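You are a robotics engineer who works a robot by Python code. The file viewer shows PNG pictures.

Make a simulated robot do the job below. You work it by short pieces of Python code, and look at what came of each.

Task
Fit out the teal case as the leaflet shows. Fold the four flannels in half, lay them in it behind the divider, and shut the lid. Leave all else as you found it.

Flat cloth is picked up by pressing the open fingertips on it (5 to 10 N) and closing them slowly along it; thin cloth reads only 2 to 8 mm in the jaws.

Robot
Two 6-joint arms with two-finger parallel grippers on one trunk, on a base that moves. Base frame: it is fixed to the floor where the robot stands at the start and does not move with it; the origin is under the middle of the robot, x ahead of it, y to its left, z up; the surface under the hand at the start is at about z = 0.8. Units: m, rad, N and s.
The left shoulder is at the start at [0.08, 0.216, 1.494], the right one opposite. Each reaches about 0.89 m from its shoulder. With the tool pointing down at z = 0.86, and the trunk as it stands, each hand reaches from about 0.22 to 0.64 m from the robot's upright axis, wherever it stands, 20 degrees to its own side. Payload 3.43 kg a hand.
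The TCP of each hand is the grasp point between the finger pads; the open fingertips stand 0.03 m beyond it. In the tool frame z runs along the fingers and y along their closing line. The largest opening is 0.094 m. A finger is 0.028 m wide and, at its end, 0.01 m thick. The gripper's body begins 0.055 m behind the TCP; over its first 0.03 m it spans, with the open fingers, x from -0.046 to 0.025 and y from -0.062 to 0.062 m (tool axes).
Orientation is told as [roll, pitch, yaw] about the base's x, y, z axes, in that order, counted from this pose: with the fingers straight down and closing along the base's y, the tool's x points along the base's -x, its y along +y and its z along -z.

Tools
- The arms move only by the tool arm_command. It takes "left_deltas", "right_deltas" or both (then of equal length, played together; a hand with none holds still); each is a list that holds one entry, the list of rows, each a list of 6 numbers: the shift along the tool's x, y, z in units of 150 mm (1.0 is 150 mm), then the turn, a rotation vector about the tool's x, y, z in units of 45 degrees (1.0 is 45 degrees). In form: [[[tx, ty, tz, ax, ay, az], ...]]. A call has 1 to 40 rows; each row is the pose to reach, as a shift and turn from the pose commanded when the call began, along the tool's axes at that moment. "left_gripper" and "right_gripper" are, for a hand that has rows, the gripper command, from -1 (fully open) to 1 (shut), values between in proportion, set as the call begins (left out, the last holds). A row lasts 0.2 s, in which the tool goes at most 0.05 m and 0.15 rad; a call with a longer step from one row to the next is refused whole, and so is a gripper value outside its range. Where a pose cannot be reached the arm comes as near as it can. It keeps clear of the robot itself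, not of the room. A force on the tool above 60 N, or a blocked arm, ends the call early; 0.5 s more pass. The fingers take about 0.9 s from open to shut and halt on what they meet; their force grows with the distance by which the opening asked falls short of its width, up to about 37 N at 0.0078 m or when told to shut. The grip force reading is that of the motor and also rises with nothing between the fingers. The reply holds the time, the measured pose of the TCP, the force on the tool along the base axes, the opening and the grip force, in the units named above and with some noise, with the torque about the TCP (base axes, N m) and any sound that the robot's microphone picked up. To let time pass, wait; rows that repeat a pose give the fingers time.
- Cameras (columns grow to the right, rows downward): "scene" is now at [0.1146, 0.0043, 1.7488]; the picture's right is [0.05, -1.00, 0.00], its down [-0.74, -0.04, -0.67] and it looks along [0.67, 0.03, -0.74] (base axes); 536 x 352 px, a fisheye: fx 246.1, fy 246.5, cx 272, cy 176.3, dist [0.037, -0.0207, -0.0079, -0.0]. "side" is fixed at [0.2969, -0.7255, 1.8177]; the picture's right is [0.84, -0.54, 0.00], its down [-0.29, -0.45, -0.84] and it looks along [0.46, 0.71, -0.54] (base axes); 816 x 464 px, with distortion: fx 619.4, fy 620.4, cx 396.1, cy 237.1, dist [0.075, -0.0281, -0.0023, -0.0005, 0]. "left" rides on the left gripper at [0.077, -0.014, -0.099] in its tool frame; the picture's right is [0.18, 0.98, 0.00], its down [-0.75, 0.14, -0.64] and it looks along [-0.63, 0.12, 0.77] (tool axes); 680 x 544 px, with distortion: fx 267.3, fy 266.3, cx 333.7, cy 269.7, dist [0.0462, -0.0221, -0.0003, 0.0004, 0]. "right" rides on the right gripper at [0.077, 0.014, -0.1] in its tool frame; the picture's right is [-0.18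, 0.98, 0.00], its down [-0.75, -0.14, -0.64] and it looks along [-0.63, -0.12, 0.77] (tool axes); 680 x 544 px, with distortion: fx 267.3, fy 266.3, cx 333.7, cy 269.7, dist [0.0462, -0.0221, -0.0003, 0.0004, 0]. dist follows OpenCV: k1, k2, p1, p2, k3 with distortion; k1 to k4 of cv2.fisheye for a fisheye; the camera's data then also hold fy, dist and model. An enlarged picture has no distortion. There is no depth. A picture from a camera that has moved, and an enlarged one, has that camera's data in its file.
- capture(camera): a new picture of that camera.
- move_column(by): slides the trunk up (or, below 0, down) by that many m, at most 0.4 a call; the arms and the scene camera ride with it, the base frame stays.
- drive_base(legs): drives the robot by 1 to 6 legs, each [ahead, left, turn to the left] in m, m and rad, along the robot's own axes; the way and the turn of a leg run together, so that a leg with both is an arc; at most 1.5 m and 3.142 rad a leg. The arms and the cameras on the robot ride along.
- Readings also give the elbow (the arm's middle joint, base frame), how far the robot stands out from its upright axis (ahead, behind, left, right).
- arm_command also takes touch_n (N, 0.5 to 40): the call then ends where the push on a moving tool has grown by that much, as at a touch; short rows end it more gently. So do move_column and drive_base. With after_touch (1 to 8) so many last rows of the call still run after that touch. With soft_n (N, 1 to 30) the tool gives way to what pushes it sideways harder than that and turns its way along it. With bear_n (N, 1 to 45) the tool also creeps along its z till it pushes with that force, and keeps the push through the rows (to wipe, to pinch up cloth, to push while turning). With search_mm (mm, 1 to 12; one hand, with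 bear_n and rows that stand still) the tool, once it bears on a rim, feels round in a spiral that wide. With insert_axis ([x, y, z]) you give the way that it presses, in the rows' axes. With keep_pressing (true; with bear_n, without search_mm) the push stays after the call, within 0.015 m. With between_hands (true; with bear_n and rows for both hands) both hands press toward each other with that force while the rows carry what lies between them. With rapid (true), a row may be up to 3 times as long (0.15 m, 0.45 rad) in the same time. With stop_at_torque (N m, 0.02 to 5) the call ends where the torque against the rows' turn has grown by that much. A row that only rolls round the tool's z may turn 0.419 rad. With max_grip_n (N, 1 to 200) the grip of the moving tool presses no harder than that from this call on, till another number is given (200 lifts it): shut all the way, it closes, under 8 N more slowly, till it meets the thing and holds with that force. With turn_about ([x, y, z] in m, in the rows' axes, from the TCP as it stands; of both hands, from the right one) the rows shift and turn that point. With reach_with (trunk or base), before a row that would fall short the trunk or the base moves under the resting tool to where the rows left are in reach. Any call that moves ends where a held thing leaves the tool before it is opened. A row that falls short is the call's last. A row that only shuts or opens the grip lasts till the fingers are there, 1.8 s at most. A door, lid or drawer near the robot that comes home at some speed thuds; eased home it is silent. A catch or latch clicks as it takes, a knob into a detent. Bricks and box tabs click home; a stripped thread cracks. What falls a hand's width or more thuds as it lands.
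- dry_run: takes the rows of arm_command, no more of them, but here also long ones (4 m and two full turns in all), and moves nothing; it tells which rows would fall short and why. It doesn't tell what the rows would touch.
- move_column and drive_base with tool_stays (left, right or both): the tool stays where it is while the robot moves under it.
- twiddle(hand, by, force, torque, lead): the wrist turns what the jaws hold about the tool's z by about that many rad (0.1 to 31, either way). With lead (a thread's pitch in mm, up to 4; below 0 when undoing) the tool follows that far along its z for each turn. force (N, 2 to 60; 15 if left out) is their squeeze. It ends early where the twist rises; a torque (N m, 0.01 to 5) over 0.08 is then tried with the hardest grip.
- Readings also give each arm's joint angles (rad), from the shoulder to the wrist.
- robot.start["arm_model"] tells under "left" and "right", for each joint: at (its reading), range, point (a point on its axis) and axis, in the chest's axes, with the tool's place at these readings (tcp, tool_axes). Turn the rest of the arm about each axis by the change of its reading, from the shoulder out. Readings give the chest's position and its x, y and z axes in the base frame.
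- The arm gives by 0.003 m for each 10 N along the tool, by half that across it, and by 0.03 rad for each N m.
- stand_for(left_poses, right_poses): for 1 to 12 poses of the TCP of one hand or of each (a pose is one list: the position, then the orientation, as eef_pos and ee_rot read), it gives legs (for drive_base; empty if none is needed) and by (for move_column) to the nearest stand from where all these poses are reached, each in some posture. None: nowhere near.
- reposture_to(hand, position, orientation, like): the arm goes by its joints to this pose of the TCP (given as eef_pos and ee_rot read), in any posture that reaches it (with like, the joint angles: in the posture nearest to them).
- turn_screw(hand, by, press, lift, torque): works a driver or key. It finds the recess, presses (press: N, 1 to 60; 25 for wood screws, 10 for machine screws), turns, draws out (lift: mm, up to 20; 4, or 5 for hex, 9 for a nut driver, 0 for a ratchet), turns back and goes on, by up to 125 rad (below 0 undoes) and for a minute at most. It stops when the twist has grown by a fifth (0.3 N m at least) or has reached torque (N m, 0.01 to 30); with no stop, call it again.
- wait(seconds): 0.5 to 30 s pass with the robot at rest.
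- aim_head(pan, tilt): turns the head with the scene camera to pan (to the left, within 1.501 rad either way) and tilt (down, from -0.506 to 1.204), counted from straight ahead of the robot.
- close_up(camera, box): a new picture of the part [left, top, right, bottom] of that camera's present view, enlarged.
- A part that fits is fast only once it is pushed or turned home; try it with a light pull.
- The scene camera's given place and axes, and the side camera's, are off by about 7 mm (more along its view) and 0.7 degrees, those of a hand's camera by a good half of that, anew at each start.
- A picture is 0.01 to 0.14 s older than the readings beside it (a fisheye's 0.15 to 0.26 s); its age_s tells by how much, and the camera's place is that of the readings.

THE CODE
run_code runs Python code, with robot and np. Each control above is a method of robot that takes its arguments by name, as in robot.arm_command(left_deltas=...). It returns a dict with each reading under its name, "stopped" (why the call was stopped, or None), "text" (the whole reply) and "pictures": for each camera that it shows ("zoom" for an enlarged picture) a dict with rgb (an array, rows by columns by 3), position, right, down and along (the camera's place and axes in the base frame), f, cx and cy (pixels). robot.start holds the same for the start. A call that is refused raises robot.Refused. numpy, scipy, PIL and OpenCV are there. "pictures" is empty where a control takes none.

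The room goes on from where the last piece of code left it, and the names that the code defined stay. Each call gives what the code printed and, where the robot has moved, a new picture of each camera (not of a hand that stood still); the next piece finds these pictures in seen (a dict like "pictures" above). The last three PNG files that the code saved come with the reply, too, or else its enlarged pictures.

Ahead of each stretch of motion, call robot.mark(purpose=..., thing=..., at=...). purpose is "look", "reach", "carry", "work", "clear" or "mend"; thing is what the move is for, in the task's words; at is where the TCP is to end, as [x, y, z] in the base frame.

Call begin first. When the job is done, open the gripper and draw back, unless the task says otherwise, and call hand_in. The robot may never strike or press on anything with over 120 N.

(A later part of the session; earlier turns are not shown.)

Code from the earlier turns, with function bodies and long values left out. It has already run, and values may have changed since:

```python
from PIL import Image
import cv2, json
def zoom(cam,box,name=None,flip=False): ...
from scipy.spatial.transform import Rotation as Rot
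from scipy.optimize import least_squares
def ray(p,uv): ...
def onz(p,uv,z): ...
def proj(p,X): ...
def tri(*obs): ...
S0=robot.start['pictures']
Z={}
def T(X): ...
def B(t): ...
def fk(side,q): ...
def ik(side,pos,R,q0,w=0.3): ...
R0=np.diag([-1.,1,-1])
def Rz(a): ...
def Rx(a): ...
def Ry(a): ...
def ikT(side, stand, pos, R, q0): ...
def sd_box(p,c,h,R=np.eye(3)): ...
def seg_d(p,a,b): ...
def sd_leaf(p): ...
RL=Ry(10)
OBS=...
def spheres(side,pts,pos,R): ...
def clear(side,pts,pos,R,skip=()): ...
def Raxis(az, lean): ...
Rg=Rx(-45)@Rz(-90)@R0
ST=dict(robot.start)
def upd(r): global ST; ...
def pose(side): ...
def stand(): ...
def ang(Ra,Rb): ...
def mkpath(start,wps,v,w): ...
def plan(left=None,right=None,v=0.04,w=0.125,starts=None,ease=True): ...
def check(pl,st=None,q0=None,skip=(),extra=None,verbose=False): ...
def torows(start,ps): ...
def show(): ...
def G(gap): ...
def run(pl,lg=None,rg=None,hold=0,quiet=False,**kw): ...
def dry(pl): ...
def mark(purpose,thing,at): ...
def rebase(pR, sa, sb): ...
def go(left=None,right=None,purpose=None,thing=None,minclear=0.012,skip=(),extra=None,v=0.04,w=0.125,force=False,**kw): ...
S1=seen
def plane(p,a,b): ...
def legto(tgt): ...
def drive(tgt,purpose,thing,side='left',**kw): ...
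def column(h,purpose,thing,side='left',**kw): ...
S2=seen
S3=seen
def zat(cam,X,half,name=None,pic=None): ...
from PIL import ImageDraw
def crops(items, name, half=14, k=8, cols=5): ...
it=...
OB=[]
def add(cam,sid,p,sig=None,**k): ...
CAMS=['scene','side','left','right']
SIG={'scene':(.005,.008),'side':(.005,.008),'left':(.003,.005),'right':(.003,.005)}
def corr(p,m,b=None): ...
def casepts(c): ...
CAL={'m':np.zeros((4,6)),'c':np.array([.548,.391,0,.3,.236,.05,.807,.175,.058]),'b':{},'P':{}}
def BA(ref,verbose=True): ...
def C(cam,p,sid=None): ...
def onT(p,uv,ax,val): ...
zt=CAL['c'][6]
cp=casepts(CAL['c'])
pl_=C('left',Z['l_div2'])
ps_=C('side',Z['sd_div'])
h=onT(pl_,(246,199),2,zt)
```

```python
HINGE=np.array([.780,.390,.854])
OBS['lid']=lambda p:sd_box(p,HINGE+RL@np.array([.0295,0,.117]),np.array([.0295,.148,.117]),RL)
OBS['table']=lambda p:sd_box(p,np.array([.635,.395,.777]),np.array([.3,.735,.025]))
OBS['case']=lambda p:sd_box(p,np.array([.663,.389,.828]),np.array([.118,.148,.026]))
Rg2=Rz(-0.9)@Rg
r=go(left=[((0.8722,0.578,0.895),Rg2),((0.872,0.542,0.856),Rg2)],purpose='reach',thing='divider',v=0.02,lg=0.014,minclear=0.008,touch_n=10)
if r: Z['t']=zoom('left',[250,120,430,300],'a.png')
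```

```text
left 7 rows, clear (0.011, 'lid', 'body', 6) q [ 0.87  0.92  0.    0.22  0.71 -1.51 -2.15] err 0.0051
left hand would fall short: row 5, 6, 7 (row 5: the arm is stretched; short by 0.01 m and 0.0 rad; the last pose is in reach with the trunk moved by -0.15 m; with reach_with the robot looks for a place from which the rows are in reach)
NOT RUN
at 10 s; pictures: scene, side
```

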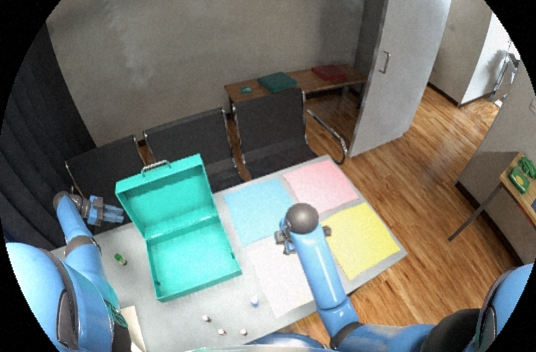

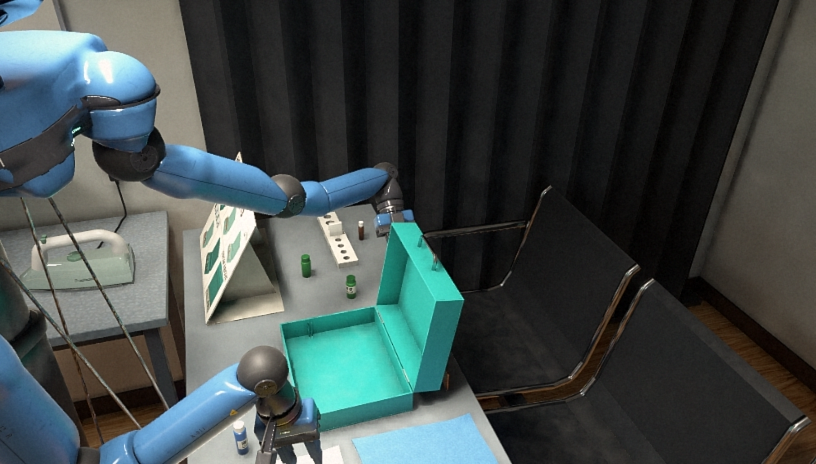

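```python
def reach(side,pos,R,h=None,st3=None):
    st=stand();s2=tuple(st3 or st[:3])+(h or st[3],)
    x=rebase((pos,R),s2,st)
    t=robot.dry_run(**{side+'_deltas':[torows(pose(side),[x])]})['text']
    q,e,pts=ikT(side,s2,pos,R,ST[side+'_joint angles'])
    return ('SHORT '+t[t.find('('):t.find('(')+70] if 'would fall' in t else 'ok'),round(e,4),q.round(2),clear(side,pts,pos,R)[:3]
for h in (1.35,1.34,1.33,1.32):
    print(h,reach('left',(0.872,0.542,0.856),Rg2,h));print('   ',reach('left',(0.872,0.542,0.885),Rg2,h));print('   ',reach('left',(0.9,0.545,0.92),Rg2,h))
print(robot.dry_run(left_deltas=[[[0,0,0,0,0,0]]])['text'])
```

```text
1.35 ('ok', np.float64(0.0006), array([ 0.87,  0.93,  0.  ,  0.22,  0.71, -1.53, -2.14]), [(0.011, 'lid', 'body'), (0.042, 'table', 'cam'), (0.066, 'g2', 'body')])
    ('ok', np.float64(0.0), array([ 0.87,  0.78,  0.  ,  0.62,  0.72, -1.72, -1.98]), [(0.011, 'lid', 'body'), (0.042, 'leaf', 'upper'), (0.071, 'table', 'cam')])
    ('ok', np.float64(0.0), array([ 0.85,  0.92,  0.  ,  0.46,  0.72, -1.7 , -1.98]), [(0.014, 'lid', 'body'), (0.078, 'leaf', 'upper'), (0.106, 'table', 'cam')])
1.34 ('ok', np.float64(0.0), array([ 0.87,  0.84,  0.  ,  0.44,  0.71, -1.63, -2.05]), [(0.011, 'lid', 'body'), (0.042, 'table', 'cam'), (0.049, 'leaf', 'upper')])
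    ('ok', np.float64(0.0), array([ 0.87,  0.77,  0.  ,  0.68,  0.73, -1.76, -1.94]), [(0.011, 'lid', 'body'), (0.035, 'leaf', 'upper'), (0.071, 'table', 'cam')])
    ('ok', np.float64(0.0), array([ 0.85,  0.9 ,  0.  ,  0.55,  0.73, -1.74, -1.94]), [(0.014, 'lid', 'body'), (0.065, 'leaf', 'upper'), (0.106, 'table', 'cam')])
1.33 ('ok', np.float64(0.0), array([ 0.87,  0.81,  0.  ,  0.55,  0.72, -1.69, -2.01]), [(0.011, 'lid', 'body'), (0.038, 'leaf', 'upper'), (0.042, 'table', 'cam')])
    ('ok', np.float64(0.0), array([ 0.87,  0.75,  0.  ,  0.74,  0.73, -1.79, -1.91]), [(0.011, 'lid', 'body'), (0.03, 'leaf', 'upper'), (0.071, 'table', 'cam')])
    ('ok', np.float64(0.0), array([ 0.85,  0.88,  0.  ,  0.61,  0.73, -1.78, -1.91]), [(0.014, 'lid', 'body'), (0.056, 'leaf', 'upper'), (0.106, 'table', 'cam')])
1.32 ('ok', np.float64(0.0), array([ 0.87,  0.78,  0.  ,  0.62,  0.72, -1.73, -1.97]), [(0.011, 'lid', 'body'), (0.032, 'leaf', 'upper'), (0.042, 'table', 'cam')])
    ('ok', np.float64(0.0), array([ 0.87,  0.75,  0.  ,  0.79,  0.74, -1.82, -1.89]), [(0.011, 'lid', 'body'), (0.028, 'leaf', 'upper'), (0.071, 'table', 'cam')])
    ('ok', np.float64(0.0), array([ 0.85,  0.87,  0.  ,  0.67,  0.74, -1.81, -1.88]), [(0.014, 'lid', 'body'), (0.049, 'leaf', 'upper'), (0.106, 'table', 'cam')])
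every row is in reach
at 10 s; pictures: scene, side
```

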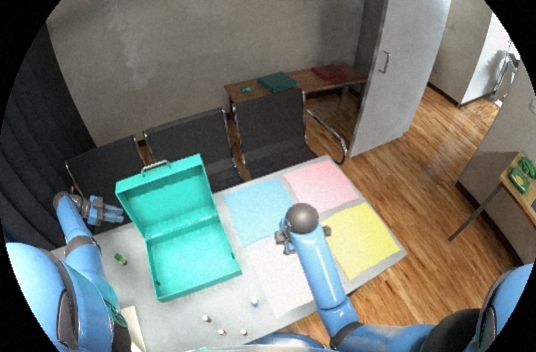

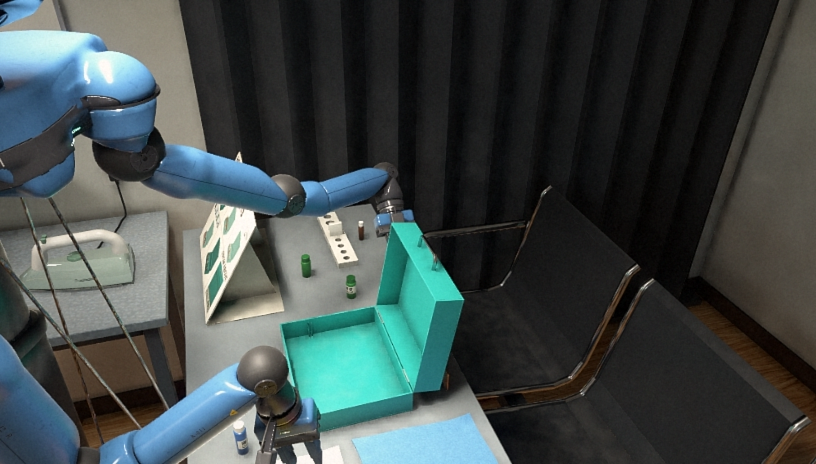

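```python
column(1.338,'reach','divider')
r=go(left=[((0.8722,0.578,0.890),Rg2),((0.872,0.542,0.856),Rg2)],purpose='reach',thing='divider',v=0.02,lg=0.014,minclear=0.008,touch_n=10)
if r: Z['t']=zoom('left',[250,120,430,300],'a.png')
```

```text
left: [0.8666 0.6145 0.92  ] F[-0.6  0.2  2.9] gap 0.0237 grip 0.0
right: [0.5313 0.0862 0.9243] F[ 0.3  0.7 -0.2] gap 0.0346 grip 0.1 | stand [  0.157   0.314 -27.716   1.338] stopped None
left 6 rows, clear (0.011, 'lid', 'body', 5) q [ 0.87  0.83  0.    0.46  0.71 -1.64 -2.04] err 0.0
["left joints allow a turn about the tool's z of: [0.873, -5.061]"]
left: [0.8721 0.5413 0.8559] F[-0.2  1.6  1.8] gap 0.0138 grip 0.0
right: [0.5315 0.086  0.9236] F[ 0.3  0.7 -0.3] gap 0.0346 grip 0.1 | stand [  0.157   0.313 -27.716   1.338] stopped None
at 15 s; pictures: scene, right, left, side, a.png
```

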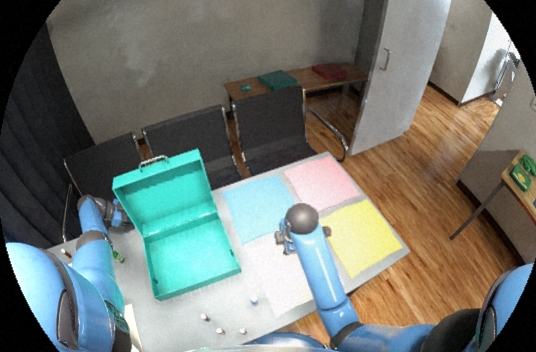

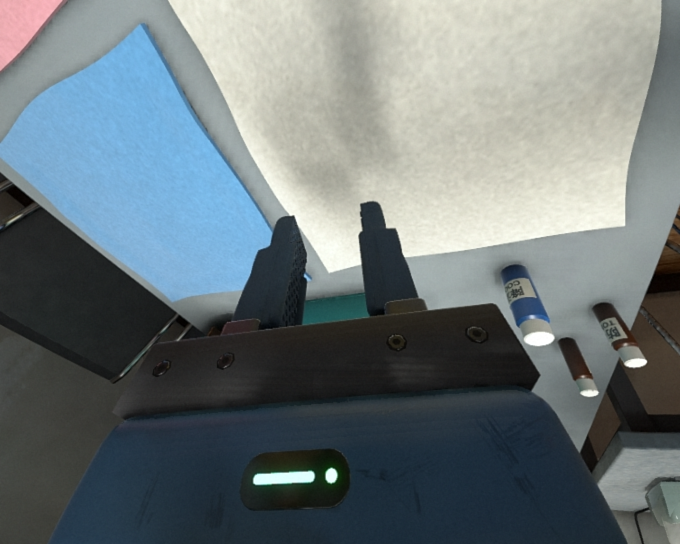

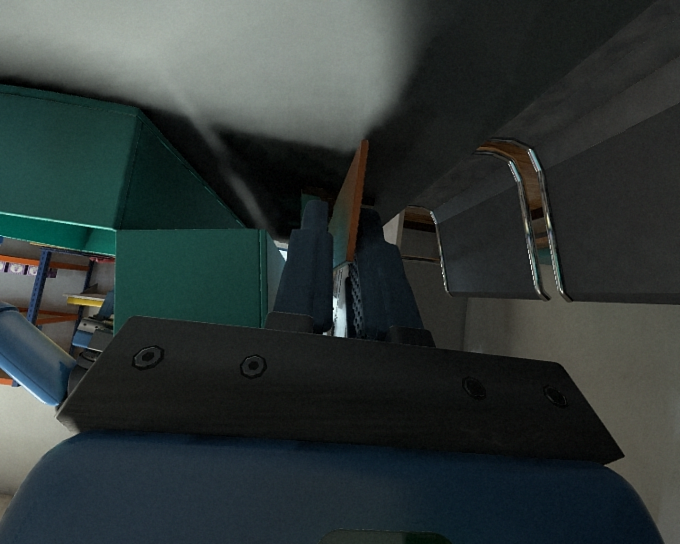

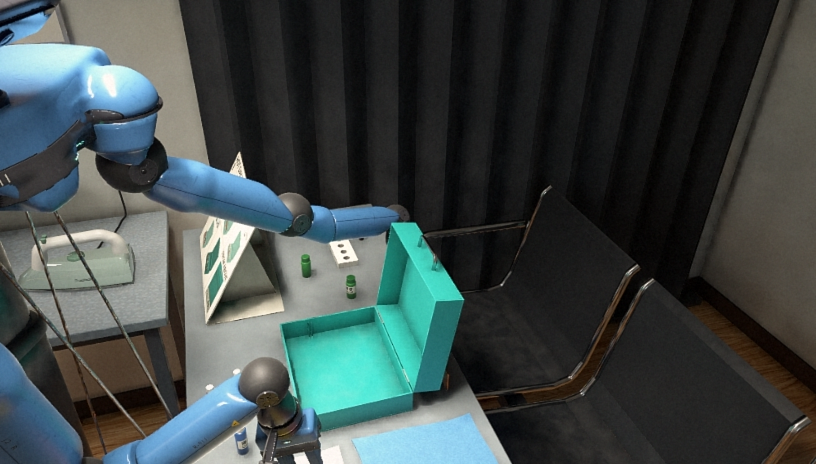

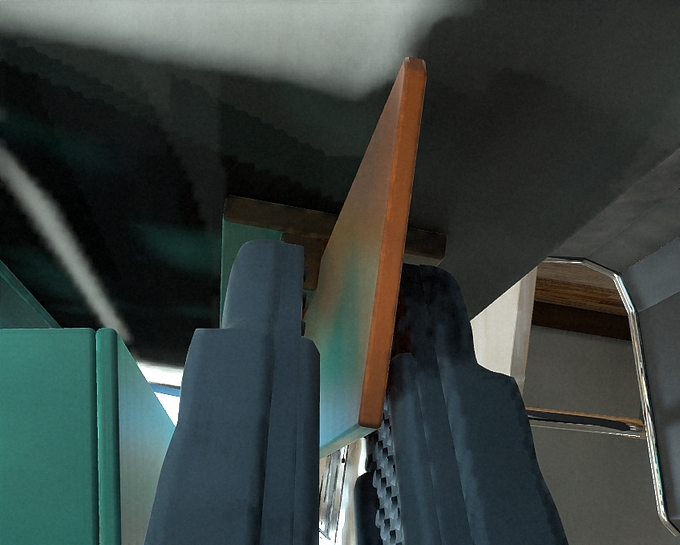

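```python
S4=seen
add('left',1,Z['t'],sig=2.5,dvB=(415,59),dvT=(370,426),holdN=(225,196),holdF=(447,235));add('left',1,Z['l_div2'],sig=2.5,dvB=(391,38),dvT=(365,263),holdN=(246,199),holdF=(417,232))
add('left',1,S4['left'],sig=1.0,BL=(116.5,229),BLb=(137,108))
def grip(side,gap,n=1,**kw):
    p=pose(side);return run({side:[p]*n},**{('lg' if side=='left' else 'rg'):gap},**kw)
mark('reach','divider',pose('left')[0])
grip('left',0.0,n=2)
pG=pose('left')
DIV=np.array([[.8725-.0157*(.557-v),v,z] for v in np.linspace(.269,.557,9) for z in (.807,.855)])
DIVL=(DIV-pG[0])@pG[1]
if ST['left_finger_gap']>0.0005 or True:
    r=go(left=[((0.872,0.542,0.878),Rg2),((0.898,0.546,0.922),Rg2)],purpose='carry',thing='divider',v=0.015,minclear=0.004,extra={'left':DIVL})
    zoom('left',[250,80,430,300],'a.png');zoom('side',[415,335,485,405],'b.png')
```

```text
["left joints allow a turn about the tool's z of: [0.873, -5.061]"]
left: [0.8724 0.5412 0.8555] F[-0.2  1.4  1.9] gap 0.0061 grip 36.8
right: [0.5314 0.0861 0.9236] F[ 0.4  0.8 -0.1] gap 0.0346 grip 0.0 | stand [  0.157   0.314 -27.72    1.338] stopped None
left 6 rows, clear (0.011, 'lid', 'body', 0) q [ 0.86  0.88  0.    0.6   0.73 -1.77 -1.92] err 0.0
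["left joints allow a turn about the tool's z of: [1.047, -4.887]"]
left: [0.8973 0.5465 0.9222] F[-0. -1.  0.] gap 0.0061 grip 36.8
right: [0.5315 0.0862 0.9235] F[ 0.4  0.8 -0.2] gap 0.0346 grip 0.2 | stand [  0.157   0.314 -27.716   1.338] stopped None
at 18 s; pictures: scene, left, side, a.png, b.png
```

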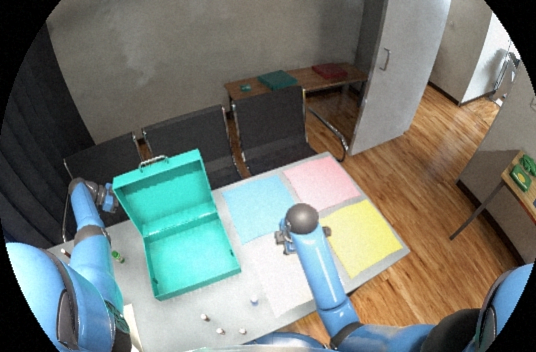

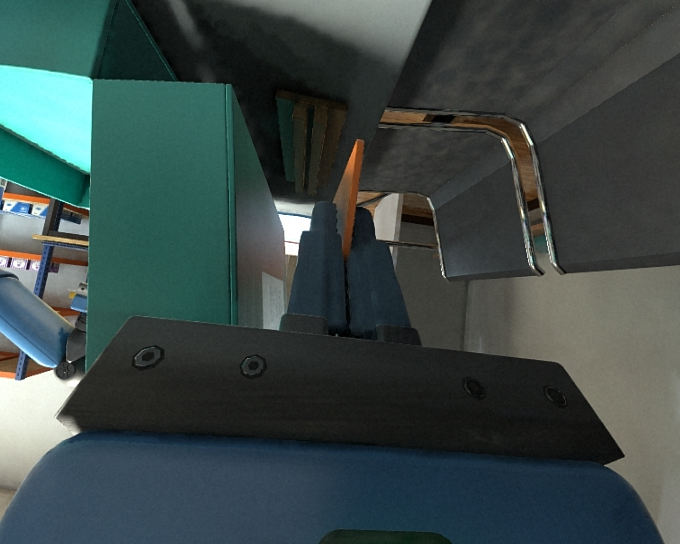

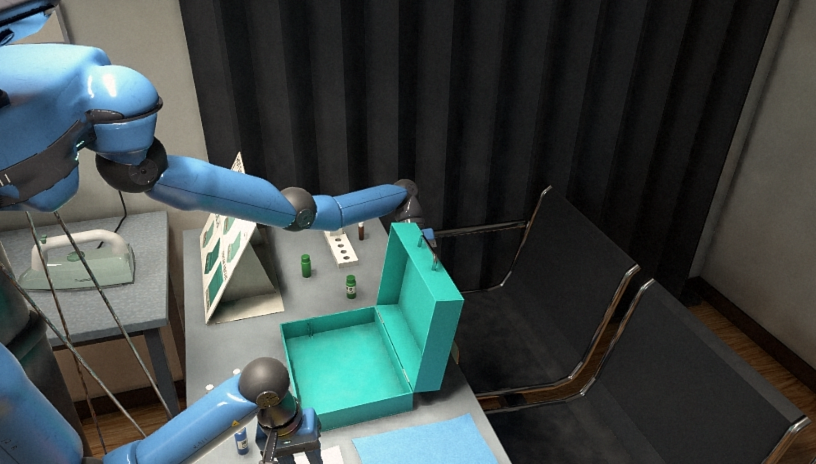

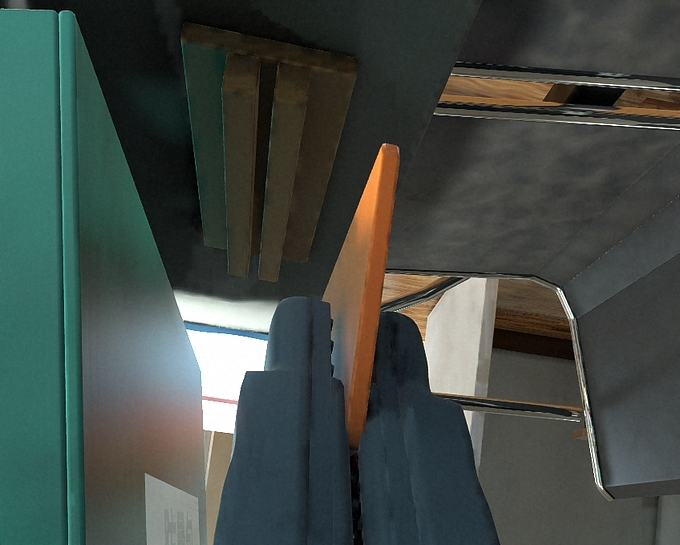

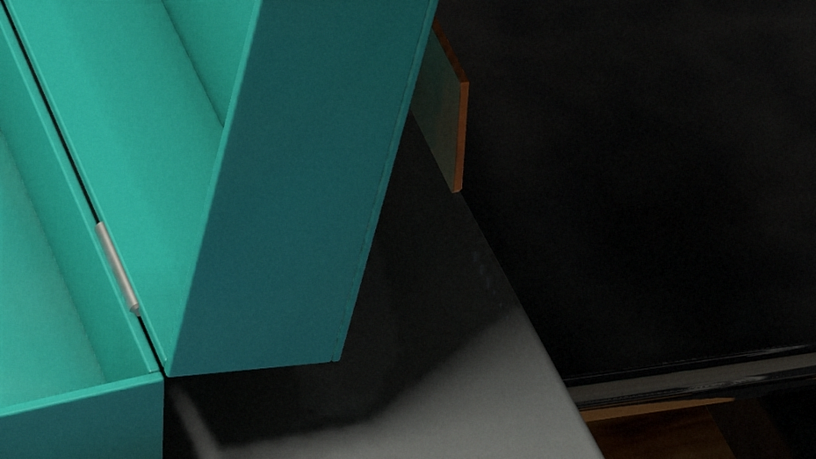

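```python
Mrel=pG[1].T@(np.array([0.8702,0.413,0.857])-pG[0]);Rrel=pG[1].T@Rz(-0.9)@Rz(90)@R0
def rightfor(pL): return pL[0]+pL[1]@Mrel,pL[1]@Rrel
qL=np.array(ST['left_joint angles']);qR=np.array(ST['right_joint angles']);st=stand()
for h in (1.41,):
    s2=st[:3]+(h,)
    for z in (0.86,0.93):
        q,e,pts=ikT('right',s2,(0.607,0.389,z),Rz(90)@R0,qR);print('insert',h,z,round(e,4),q.round(2))
    for pos,yaw in [((0.905,0.56,1.10),10),((0.90,0.56,1.175),20),((0.85,0.55,1.18),25),((0.75,0.53,1.17),35),((0.68,0.51,1.08),35)]:
        R=Rz(yaw)@Rg;q,e,pts=ikT('left',s2,pos,R,qL);print('top',pos,yaw,round(e,4),q.round(2),clear('left',pts,np.array(pos),R)[:2])
    for pos,yaw in [((0.62,0.47,0.98),20),((0.62,0.44,0.98),20),((0.62,0.44,0.98),10),((0.60,0.44,0.98),30),((0.64,0.44,1.0),15),((0.62,0.42,1.0),15)]:
        R=Rz(yaw)@Rg;q,e,pts=ikT('left',s2,pos,R,qL);pr=rightfor((np.array(pos),R));q2,e2,pts2=ikT('right',s2,*pr,qR)
        print('hand',pos,yaw,round(e,4),q[[3,5]].round(2),clear('left',pts,np.array(pos),R)[:1],'| R',pr[0].round(3),round(e2,4),q2[[3,5]].round(2),clear('right',pts2,*pr)[:1])
```

```text
insert 1.41 0.86 0.0 [-1.05  0.7   0.    0.7   0.   -1.4  -1.01]
insert 1.41 0.93 0.0 [-1.05  0.65  0.    1.02  0.   -1.66 -1.01]
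top (0.905, 0.56, 1.1) 10 0.0 [ 0.89  0.8   0.    1.08  0.83 -1.95 -1.51] [(0.077, 'lid', 'body'), (0.082, 'leaf', 'upper')]
top (0.9, 0.56, 1.175) 20 0.0001 [ 0.9   0.79  0.    1.35  0.89 -2.   -1.18] [(0.076, 'leaf', 'upper'), (0.124, 'lid', 'body')]
top (0.85, 0.55, 1.18) 25 0.0162 [ 0.92  0.62  0.    1.65  0.93 -2.   -1.02] [(0.04, 'leaf', 'upper'), (0.133, 'lid', 'body')]
top (0.75, 0.53, 1.17) 35 0.0268 [ 0.97  0.31  0.    2.13  0.94 -2.   -0.82] [(0.055, 'leaf', 'fore'), (0.14, 'lid', 'body')]
top (0.68, 0.51, 1.08) 35 0.0 [ 1.02  0.03  0.    2.24  0.89 -2.   -1.  ] [(0.041, 'leaf', 'cam'), (0.116, 'lid', 'body')]
hand (0.62, 0.47, 0.98) 20 0.0 [ 2.12 -1.94] [(0.023, 'leaf', 'fore')] | R [0.663 0.349 0.981] 0.0 [ 0.97 -1.72] [(0.081, 'lid', 'body')]
hand (0.62, 0.44, 0.98) 20 0.0 [ 2.15 -1.87] [(0.046, 'leaf', 'fore')] | R [0.663 0.319 0.981] 0.0 [ 1.06 -1.76] [(0.081, 'lid', 'body')]
hand (0.62, 0.44, 0.98) 10 0.0 [ 2.09 -1.99] [(0.043, 'leaf', 'fore')] | R [0.641 0.314 0.981] 0.0 [ 1.2  -1.82] [(0.104, 'lid', 'body')]
hand (0.6, 0.44, 0.98) 30 0.0 [ 2.25 -1.76] [(0.046, 'leaf', 'fore')] | R [0.663 0.329 0.981] 0.0 [ 1.03 -1.75] [(0.081, 'lid', 'body')]
hand (0.64, 0.44, 1.0) 15 0.0 [ 2.12 -1.96] [(0.056, 'leaf', 'fore')] | R [0.672 0.316 1.001] 0.0 [ 1.06 -1.8 ] [(0.076, 'lid', 'body')]
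hand (0.62, 0.42, 1.0) 15 0.0 [ 2.19 -1.93] [(0.067, 'leaf', 'fore')] | R [0.652 0.296 1.001] 0.0 [ 1.22 -1.87] [(0.096, 'lid', 'body')]
at 18 s; pictures: none, as the robot has not moved
```

```python
def RL_(yaw,lean): return Rz(yaw)@Rx(-lean)@Rz(-90)@R0
s2=st[:3]+(1.415,)
LH=((0.62,0.435,0.99),RL_(20,45))
wps=[((0.905,0.556,1.07),RL_(8,46)),((0.893,0.553,1.145),RL_(22,54)),((0.82,0.52,1.155),RL_(34,56)),((0.69,0.465,1.125),RL_(34,56)),((0.635,0.44,1.06),RL_(26,50)),LH]
startL=rebase(pose('left'),st,s2)
pl=plan(left=wps,starts={'left':startL});qs=check(pl,s2,extra={'left':DIVL},verbose=True)
RH=rightfor((np.array(LH[0]),LH[1]));print(RH[0])
```

```text
0 [0.901 0.551 1.022] 0.0 [ 0.87  0.84  0.    0.73  0.76 -1.82 -1.82] (0.021, 'lid', 'body')
1 [0.905 0.556 1.061] 0.0 [ 0.88  0.81  0.    0.92  0.81 -1.88 -1.65] (0.054, 'lid', 'body')
2 [0.903 0.556 1.1  ] 0.0 [ 0.9   0.76  0.    1.11  0.9  -1.91 -1.47] (0.069, 'lid', 'body')
3 [0.897 0.554 1.136] 0.0 [ 0.92  0.71  0.    1.28  0.98 -1.9  -1.29] (0.058, 'leaf', 'upper')
4 [0.883 0.549 1.149] 0.0 [ 0.93  0.63  0.    1.46  1.02 -1.87 -1.14] (0.041, 'leaf', 'upper')
5 [0.841 0.53  1.154] 0.0 [ 0.94  0.47  0.    1.74  1.03 -1.86 -0.98] (0.039, 'leaf', 'upper')
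6 [0.802 0.512 1.154] 0.0 [ 0.94  0.35  0.    1.94  1.03 -1.86 -0.89] (0.05, 'leaf', 'fore')
7 [0.764 0.496 1.149] 0.0 [ 0.95  0.25  0.    2.08  1.04 -1.88 -0.86] (0.058, 'leaf', 'fore')
8 [0.727 0.481 1.139] 0.0 [ 0.95  0.14  0.    2.2   1.05 -1.89 -0.86] (0.069, 'leaf', 'fore')
9 [0.694 0.467 1.127] 0.0 [ 0.96  0.02  0.    2.29  1.05 -1.88 -0.88] (0.081, 'leaf', 'fore')
10 [0.665 0.453 1.106] 0.0 [ 0.95 -0.06  0.    2.33  1.02 -1.92 -0.95] (0.069, 'leaf', 'cam')
11 [0.64  0.442 1.072] 0.0 [ 0.94 -0.15  0.    2.32  0.97 -1.92 -1.07] (0.062, 'leaf', 'cam')
12 [0.627 0.437 1.037] 0.0 [ 0.92 -0.2   0.    2.27  0.91 -1.91 -1.19] (0.06, 'leaf', 'cam')
13 [0.621 0.435 1.007] 0.0 [ 0.9  -0.22  0.    2.21  0.86 -1.89 -1.29] (0.058, 'leaf', 'cam')
14 [0.62  0.435 0.99 ] 0.0 [ 0.89 -0.23  0.    2.17  0.83 -1.87 -1.34] (0.054, 'leaf', 'fore')
left 15 rows; ik err (np.float64(0.0), 14) clear (0.021, 'lid', 'body', 0) load (0.006, 'handle', 6) q [ 0.89 -0.23  0.    2.17  0.83 -1.87 -1.34]
[0.6631 0.3142 0.991 ]
at 18 s; pictures: none, as the robot has not moved
```

```python
column(1.415,'carry','divider')
wps=[((0.905,0.556,1.075),RL_(8,46)),((0.895,0.553,1.165),RL_(22,54)),((0.825,0.52,1.175),RL_(35,57)),((0.70,0.465,1.135),RL_(35,57)),((0.635,0.44,1.06),RL_(26,50)),LH]
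r=go(left=wps,right=[((0.555,0.235,1.055),Raxis(20,6)@RH[1])],purpose='carry',thing='divider',extra={'left':DIVL},minclear=0.012,rg=0.03)
```

```text
left: [0.898  0.5461 0.9991] F[-0.4 -0.3  0. ] gap 0.0061 grip 36.9
right: [0.5318 0.0857 1.0005] F[ 0.5 -0.5 -0.7] gap 0.0346 grip 0.1 | stand [  0.157   0.314 -27.716   1.414] stopped None
left 16 rows, clear (0.02, 'lid', 'body', 0) q [ 0.89 -0.23  0.    2.17  0.83 -1.87 -1.34] err 0.0
right 16 rows, clear (0.208, 'lid', 'body', 15) q [-0.82  0.31  0.    1.88  0.01 -2.   -1.58] err 0.0334
right hand would fall short: row 6, 7, 8, 9, 10, 11, 12, 13, 14, 15, 16 (row 6: joint 5 at its end (1 is at the shoulder); short by 0.009 m and 0.035 rad; the last pose is in reach with the trunk moved by 0.05 m; with reach_with the robot looks for a place from which the rows are in reach)
NOT RUN
at 20 s; pictures: scene, right, left, side
```

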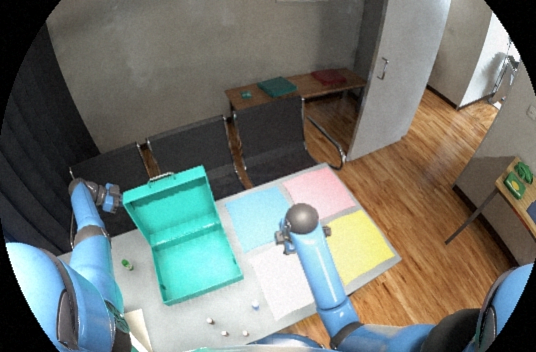

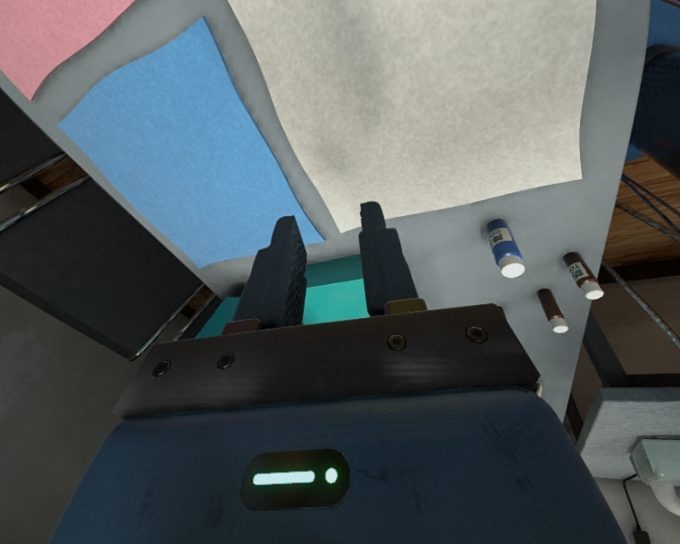

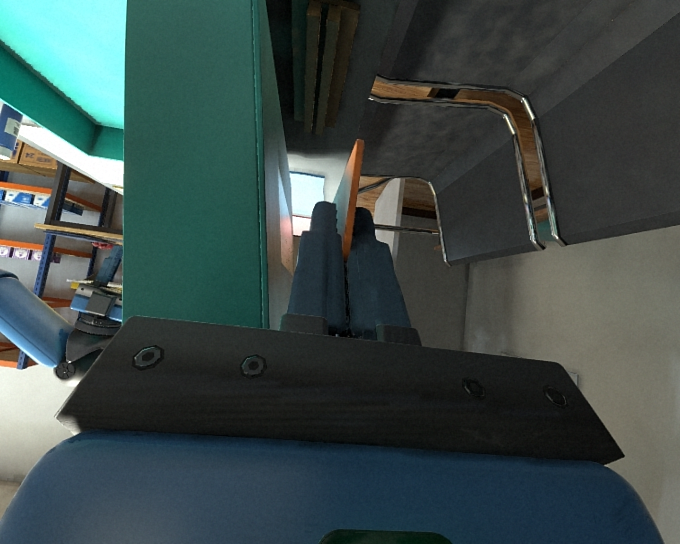

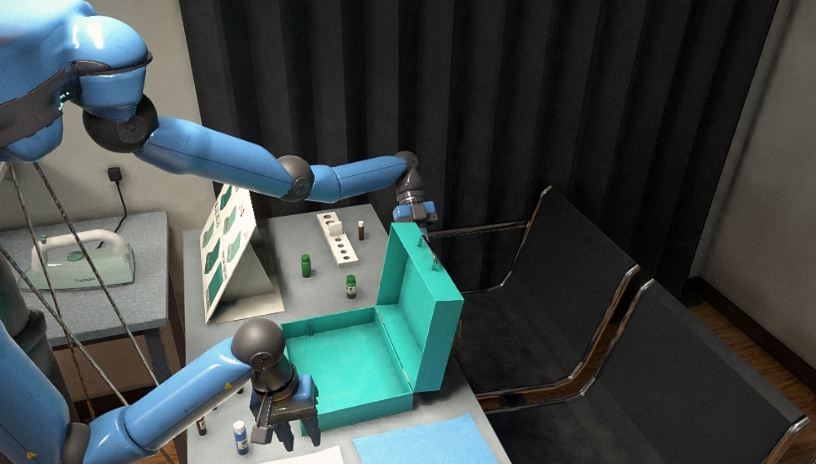

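```python
LH=((0.62,0.432,0.95),RL_(20,45));RH=rightfor((np.array(LH[0]),LH[1]))
wps=[((0.905,0.556,1.075),RL_(8,46)),((0.895,0.553,1.165),RL_(22,54)),((0.825,0.52,1.175),RL_(35,57)),((0.70,0.465,1.135),RL_(35,57)),((0.635,0.44,1.05),RL_(26,50)),LH]
r=go(left=wps,right=[((0.575,0.225,1.005),Raxis(20,10)@RH[1])],purpose='carry',thing='divider',extra={'left':DIVL},minclear=0.012,rg=0.03)
```

```text
left 16 rows, clear (0.021, 'lid', 'body', 0) q [ 0.88 -0.25  0.    2.07  0.81 -1.77 -1.43] err 0.0
right 16 rows, clear (0.185, 'lid', 'body', 15) q [-0.78  0.29  0.    1.81  0.01 -1.92 -1.61] err 0.0
left hand would fall short: row 14, 15, 16 (row 14: the arm would meet the robot's body; short by 0.01 m and 0.017 rad; the last pose is in reach with the trunk moved by -0.05 m; with reach_with the robot looks for a place from which the rows are in reach)
NOT RUN
at 20 s; pictures: scene, side
```

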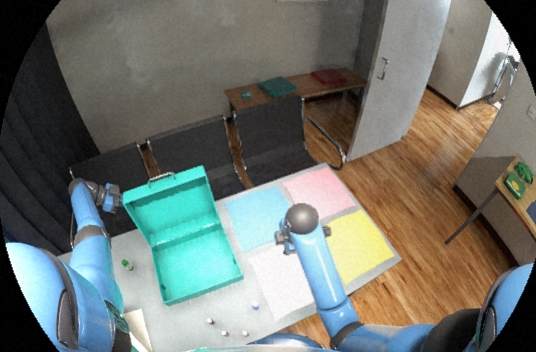

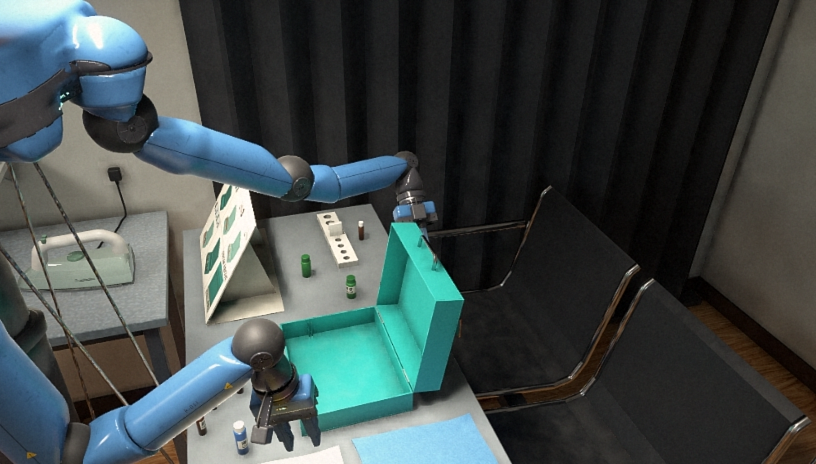

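```python
LH=((0.655,0.44,0.95),RL_(13,45));RH=rightfor((np.array(LH[0]),LH[1]));print(reach('right',*RH))
wps=[((0.905,0.556,1.075),RL_(8,46)),((0.895,0.553,1.165),RL_(22,54)),((0.825,0.52,1.175),RL_(35,57)),((0.705,0.47,1.14),RL_(33,57)),((0.662,0.447,1.05),RL_(21,51)),LH]
r=go(left=wps,right=[((0.585,0.225,1.005),Raxis(20,10)@RH[1])],purpose='carry',thing='divider',extra={'left':DIVL},minclear=0.012,rg=0.03)
```

```text
('ok', np.float64(0.0), array([-0.87,  0.78,  0.  ,  0.82,  0.  , -1.6 , -1.4 ]), [(0.057, 'lid', 'body'), (0.126, 'handle', 'body'), (0.152, 'case', 'body')])
left 16 rows, clear (0.02, 'lid', 'body', 0) q [ 0.85 -0.1   0.    1.93  0.82 -1.85 -1.48] err 0.0
right 16 rows, clear (0.177, 'lid', 'body', 15) q [-0.77  0.31  0.    1.78  0.01 -1.91 -1.5 ] err 0.0
["left joints allow a turn about the tool's z of: [1.396, -4.363]", "right joints allow a turn about the tool's z of: [4.363, -1.396]"]
left: [0.6541 0.4403 0.9499] F[-1.3  0.5  0.9] gap 0.0061 grip 36.8
right: [0.585  0.2251 1.0055] F[ 0.3  0.3 -0.8] gap 0.0294 grip 0.0 | stand [  0.157   0.313 -27.716   1.414] stopped None
at 24 s; pictures: scene, right, left, side
```

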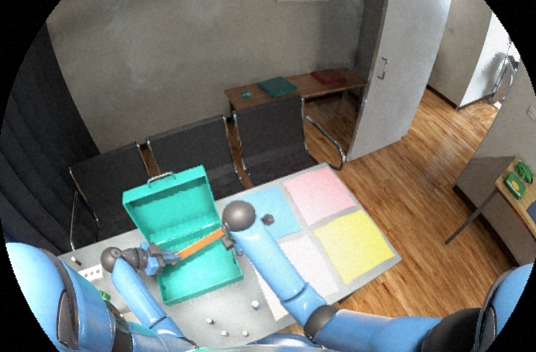

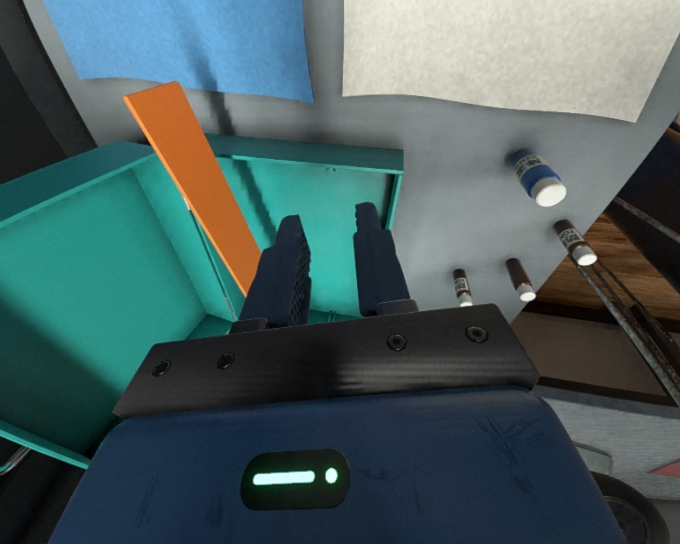

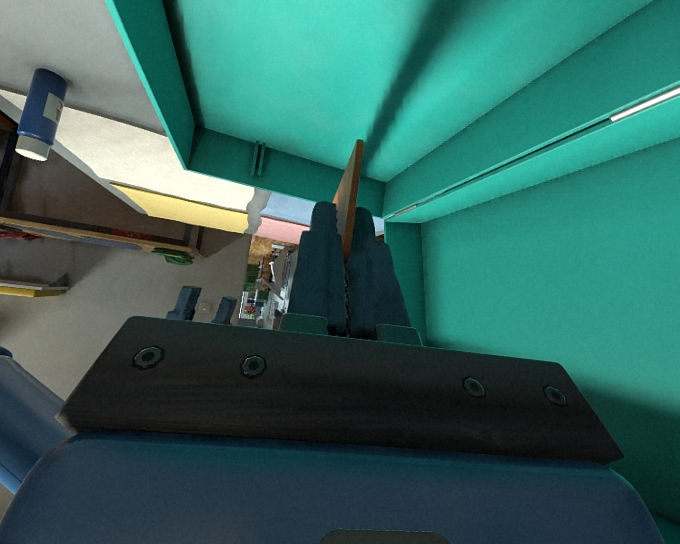

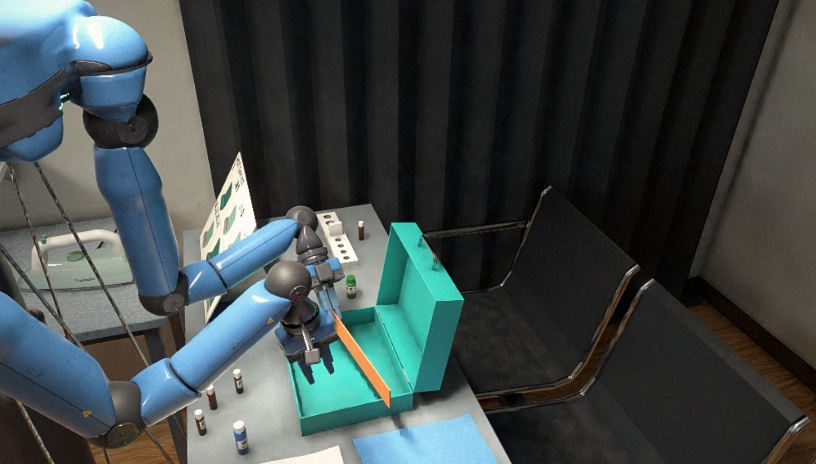

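```python
S5=seen
Z['r5_div']=zoom('right',[100,60,420,316],'a.png')
Z['sd5_div']=zoom('side',[300,300,420,420],'b.png')
Z['l5_slot']=zoom('left',[175,115,305,205],'c.png')
```

```text
at 24 s; pictures: a.png, b.png, c.png
```

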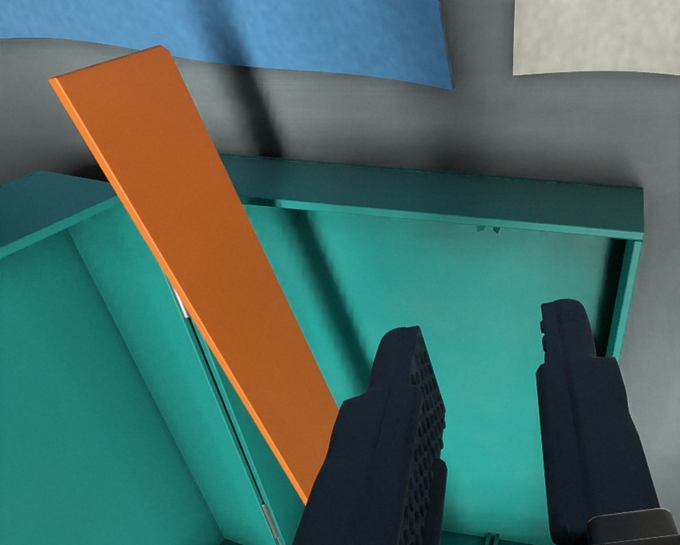

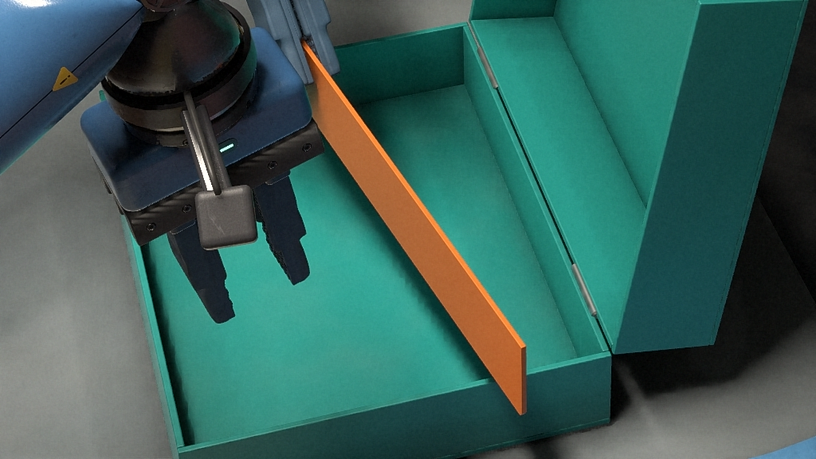

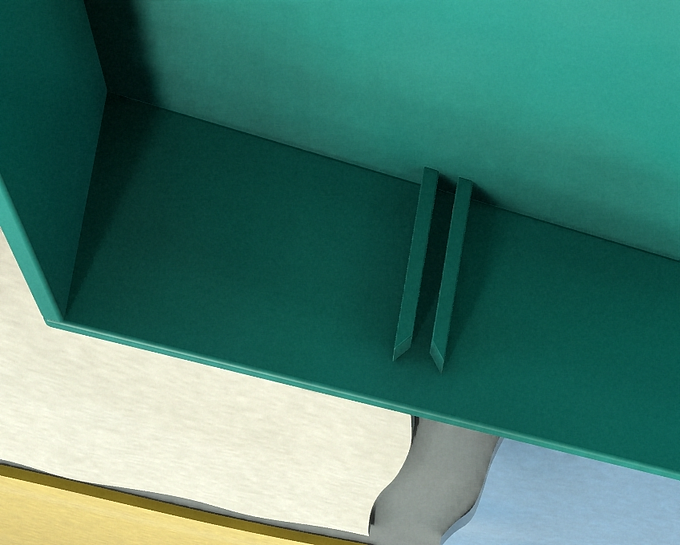

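```python
Z['r5_slot']=zoom('right',[305,135,415,205],'a.png')
Z['r5_caps']=zoom('right',[445,165,615,315],'b.png')
Z['l5_blue']=zoom('left',[0,100,80,175],'c.png')
```

```text
at 24 s; pictures: a.png, b.png, c.png
```

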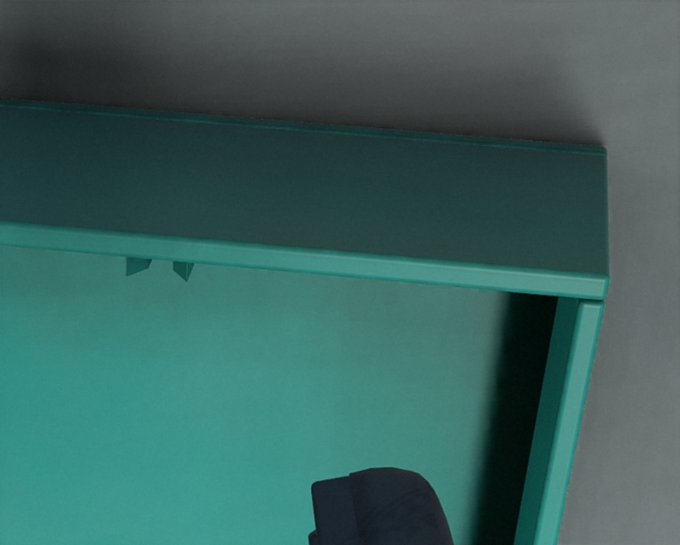

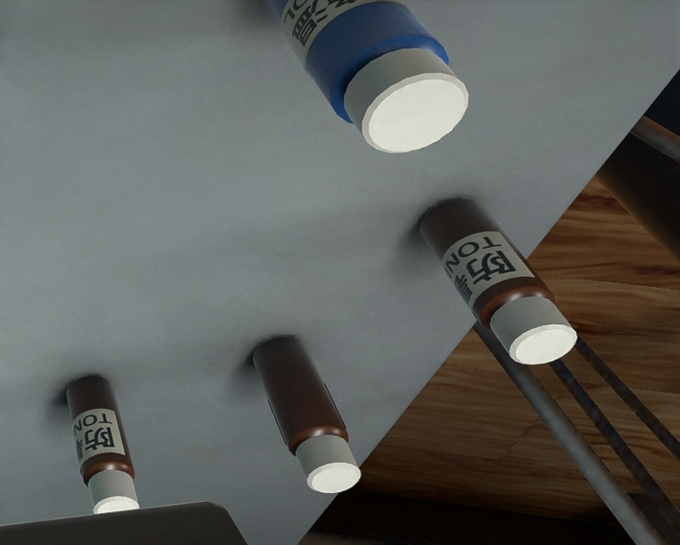

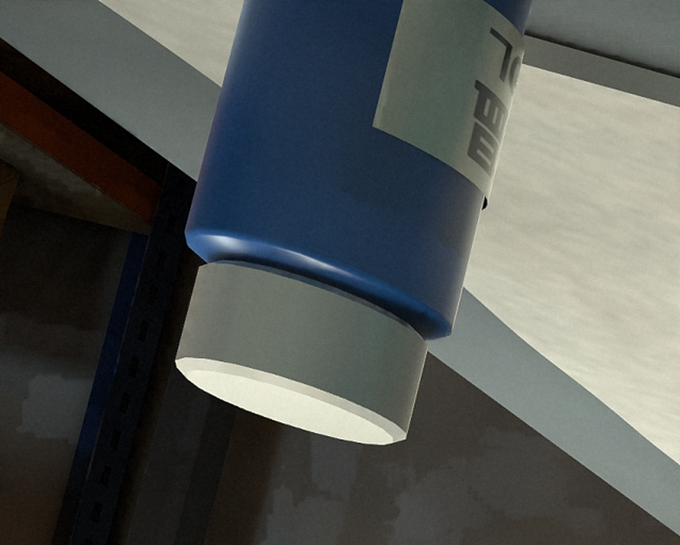

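```python
add('right',1,Z['r5_slot'],sig=2.5,FR=(609,277),FRb=(607,147),ribRF=(187,282),ribRB=(127,277))
add('left',1,Z['l5_slot'],sig=2.5,FR=(47,325),ribRF=(395,347),ribRB=(442,358),ribRFw=(393,361),ribRBw=(441,373))
add('left',0,Z['l_slotR'],sig=3,ribRB=(228,392),ribRBw=(160,366),ribRFw=(163,288))
add('right',1,Z['r5_caps'],sig=2,blue=(415,113),v3=(543,345),v2=(333,478));add('left',1,Z['l5_blue'],sig=4,blue=(288,404))
add('right',1,Z['r5_div'],sig=1.5,d5T=(52,78),d5B=(159,45));add('side',1,Z['sd5_div'],d5T=(524,347),d5B=(523,414))
BA(1)
pL=pose('left');print('pred right end',(DIVL@pL[1].T+pL[0])[:2],'left end',(DIVL@pL[1].T+pL[0])[-2:])
cp=casepts(CAL['c']);ps=C('side',Z['sd_slot']);vin=cp['FL'][1]-.003
print('left ribs at wall',onT(ps,(343,135),1,vin),onT(ps,(399,127),1,vin),'FL',onT(ps,(0,150),1,vin+.003))
print('bottom',onT(ps,(381,320),2,.805),onT(ps,(403,317),2,.805))
p=C('left',Z['l5_slot']);print('right slot bottom',onT(p,(438,169),2,.805),onT(p,(459,177),2,.805),onT(p,(107,93),2,.805))
```

```text
rms mm 0.8840301865498597 [('scene', 1, 'BL', np.float64(3.1)), ('scene', 1, 'LidFR', np.float64(2.8)), ('scene', 1, 'BR', np.float64(2.1)), ('side', 1, 'FR', np.float64(2.0))]
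mount [[-0.0002  0.0033 -0.0062 -0.01    0.0006 -0.0018]
 [ 0.0004  0.0001 -0.0031 -0.0004 -0.0024 -0.007 ]
 [-0.0017 -0.0011  0.0099  0.0009 -0.0033  0.004 ]
 [ 0.001   0.0001 -0.004  -0.0048 -0.0071  0.0031]] 
base {0: array([ 0.0011,  0.0004, -0.0021])} 
case [0.5453 0.3891 0.0044 0.2959 0.2346 0.052  0.8025 0.1708 0.0592] 
sd [0.0006 0.0006 0.002  0.0007 0.0005 0.0006 0.0012 0.0026 0.0006]
blue [0.4304 0.2419 0.8754]
d5B [0.712 0.176 0.901]
d5T [0.7124 0.1758 0.9481]
dvB [0.8731 0.554  0.8057]
dvT [0.8731 0.5561 0.8554]
holdF [0.8964 0.4827 0.8005]
holdN [0.8472 0.4831 0.8006]
ribRB [0.6194 0.2518 0.8461]
ribRBw [0.6197 0.2445 0.846 ]
ribRF [0.6098 0.252  0.8459]
ribRFw [0.61   0.2446 0.8461]
v1 [0.4361 0.4004 0.8615]
v2 [0.3801 0.3706 0.862 ]
v3 [0.3563 0.3095 0.8618]
pred right end [[0.7127 0.1747 0.9   ]
 [0.7125 0.1744 0.948 ]] left end [[0.6507 0.456  0.9015]
 [0.6505 0.4557 0.9495]]
left ribs at wall [0.6082 0.5341 0.8448] [0.6185 0.5341 0.8443] FL [0.5472 0.5371 0.8533]
bottom [0.6113 0.5276 0.805 ] [0.6153 0.5273 0.805 ]
right slot bottom [0.6126 0.249  0.805 ] [0.617  0.2484 0.805 ] [0.5486 0.2397 0.805 ]
at 24 s; pictures: none, as the robot has not moved
```

```python
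Rh=Rz(102.5)@R0;cH=np.array([0.6815,0.315,0.951])
r=go(right=[((0.655,0.29,1.003),Raxis(20,3)@Rh),(cH+[0,0,.035],Rh),(cH,Rh)],purpose='reach',thing='divider',v=0.03,rg=0.02)
if r: zoom('right',[230,130,430,330],'a.png');zoom('side',[310,290,420,420],'b.png')
```

```text
right 7 rows, clear (0.058, 'lid', 'body', 6) q [-0.88  0.78  0.    0.82  0.   -1.6  -1.4 ] err 0.0
["right joints allow a turn about the tool's z of: [4.363, -1.571]"]
left: [0.6543 0.4404 0.9501] F[-0.6  0.2  1.2] gap 0.0061 grip 37.1
right: [0.6814 0.3146 0.9508] F[ 0.2  0.3 -0.3] gap 0.0195 grip 0.0 | stand [  0.157   0.314 -27.72    1.414] stopped None
at 26 s; pictures: scene, right, side, a.png, b.png
```

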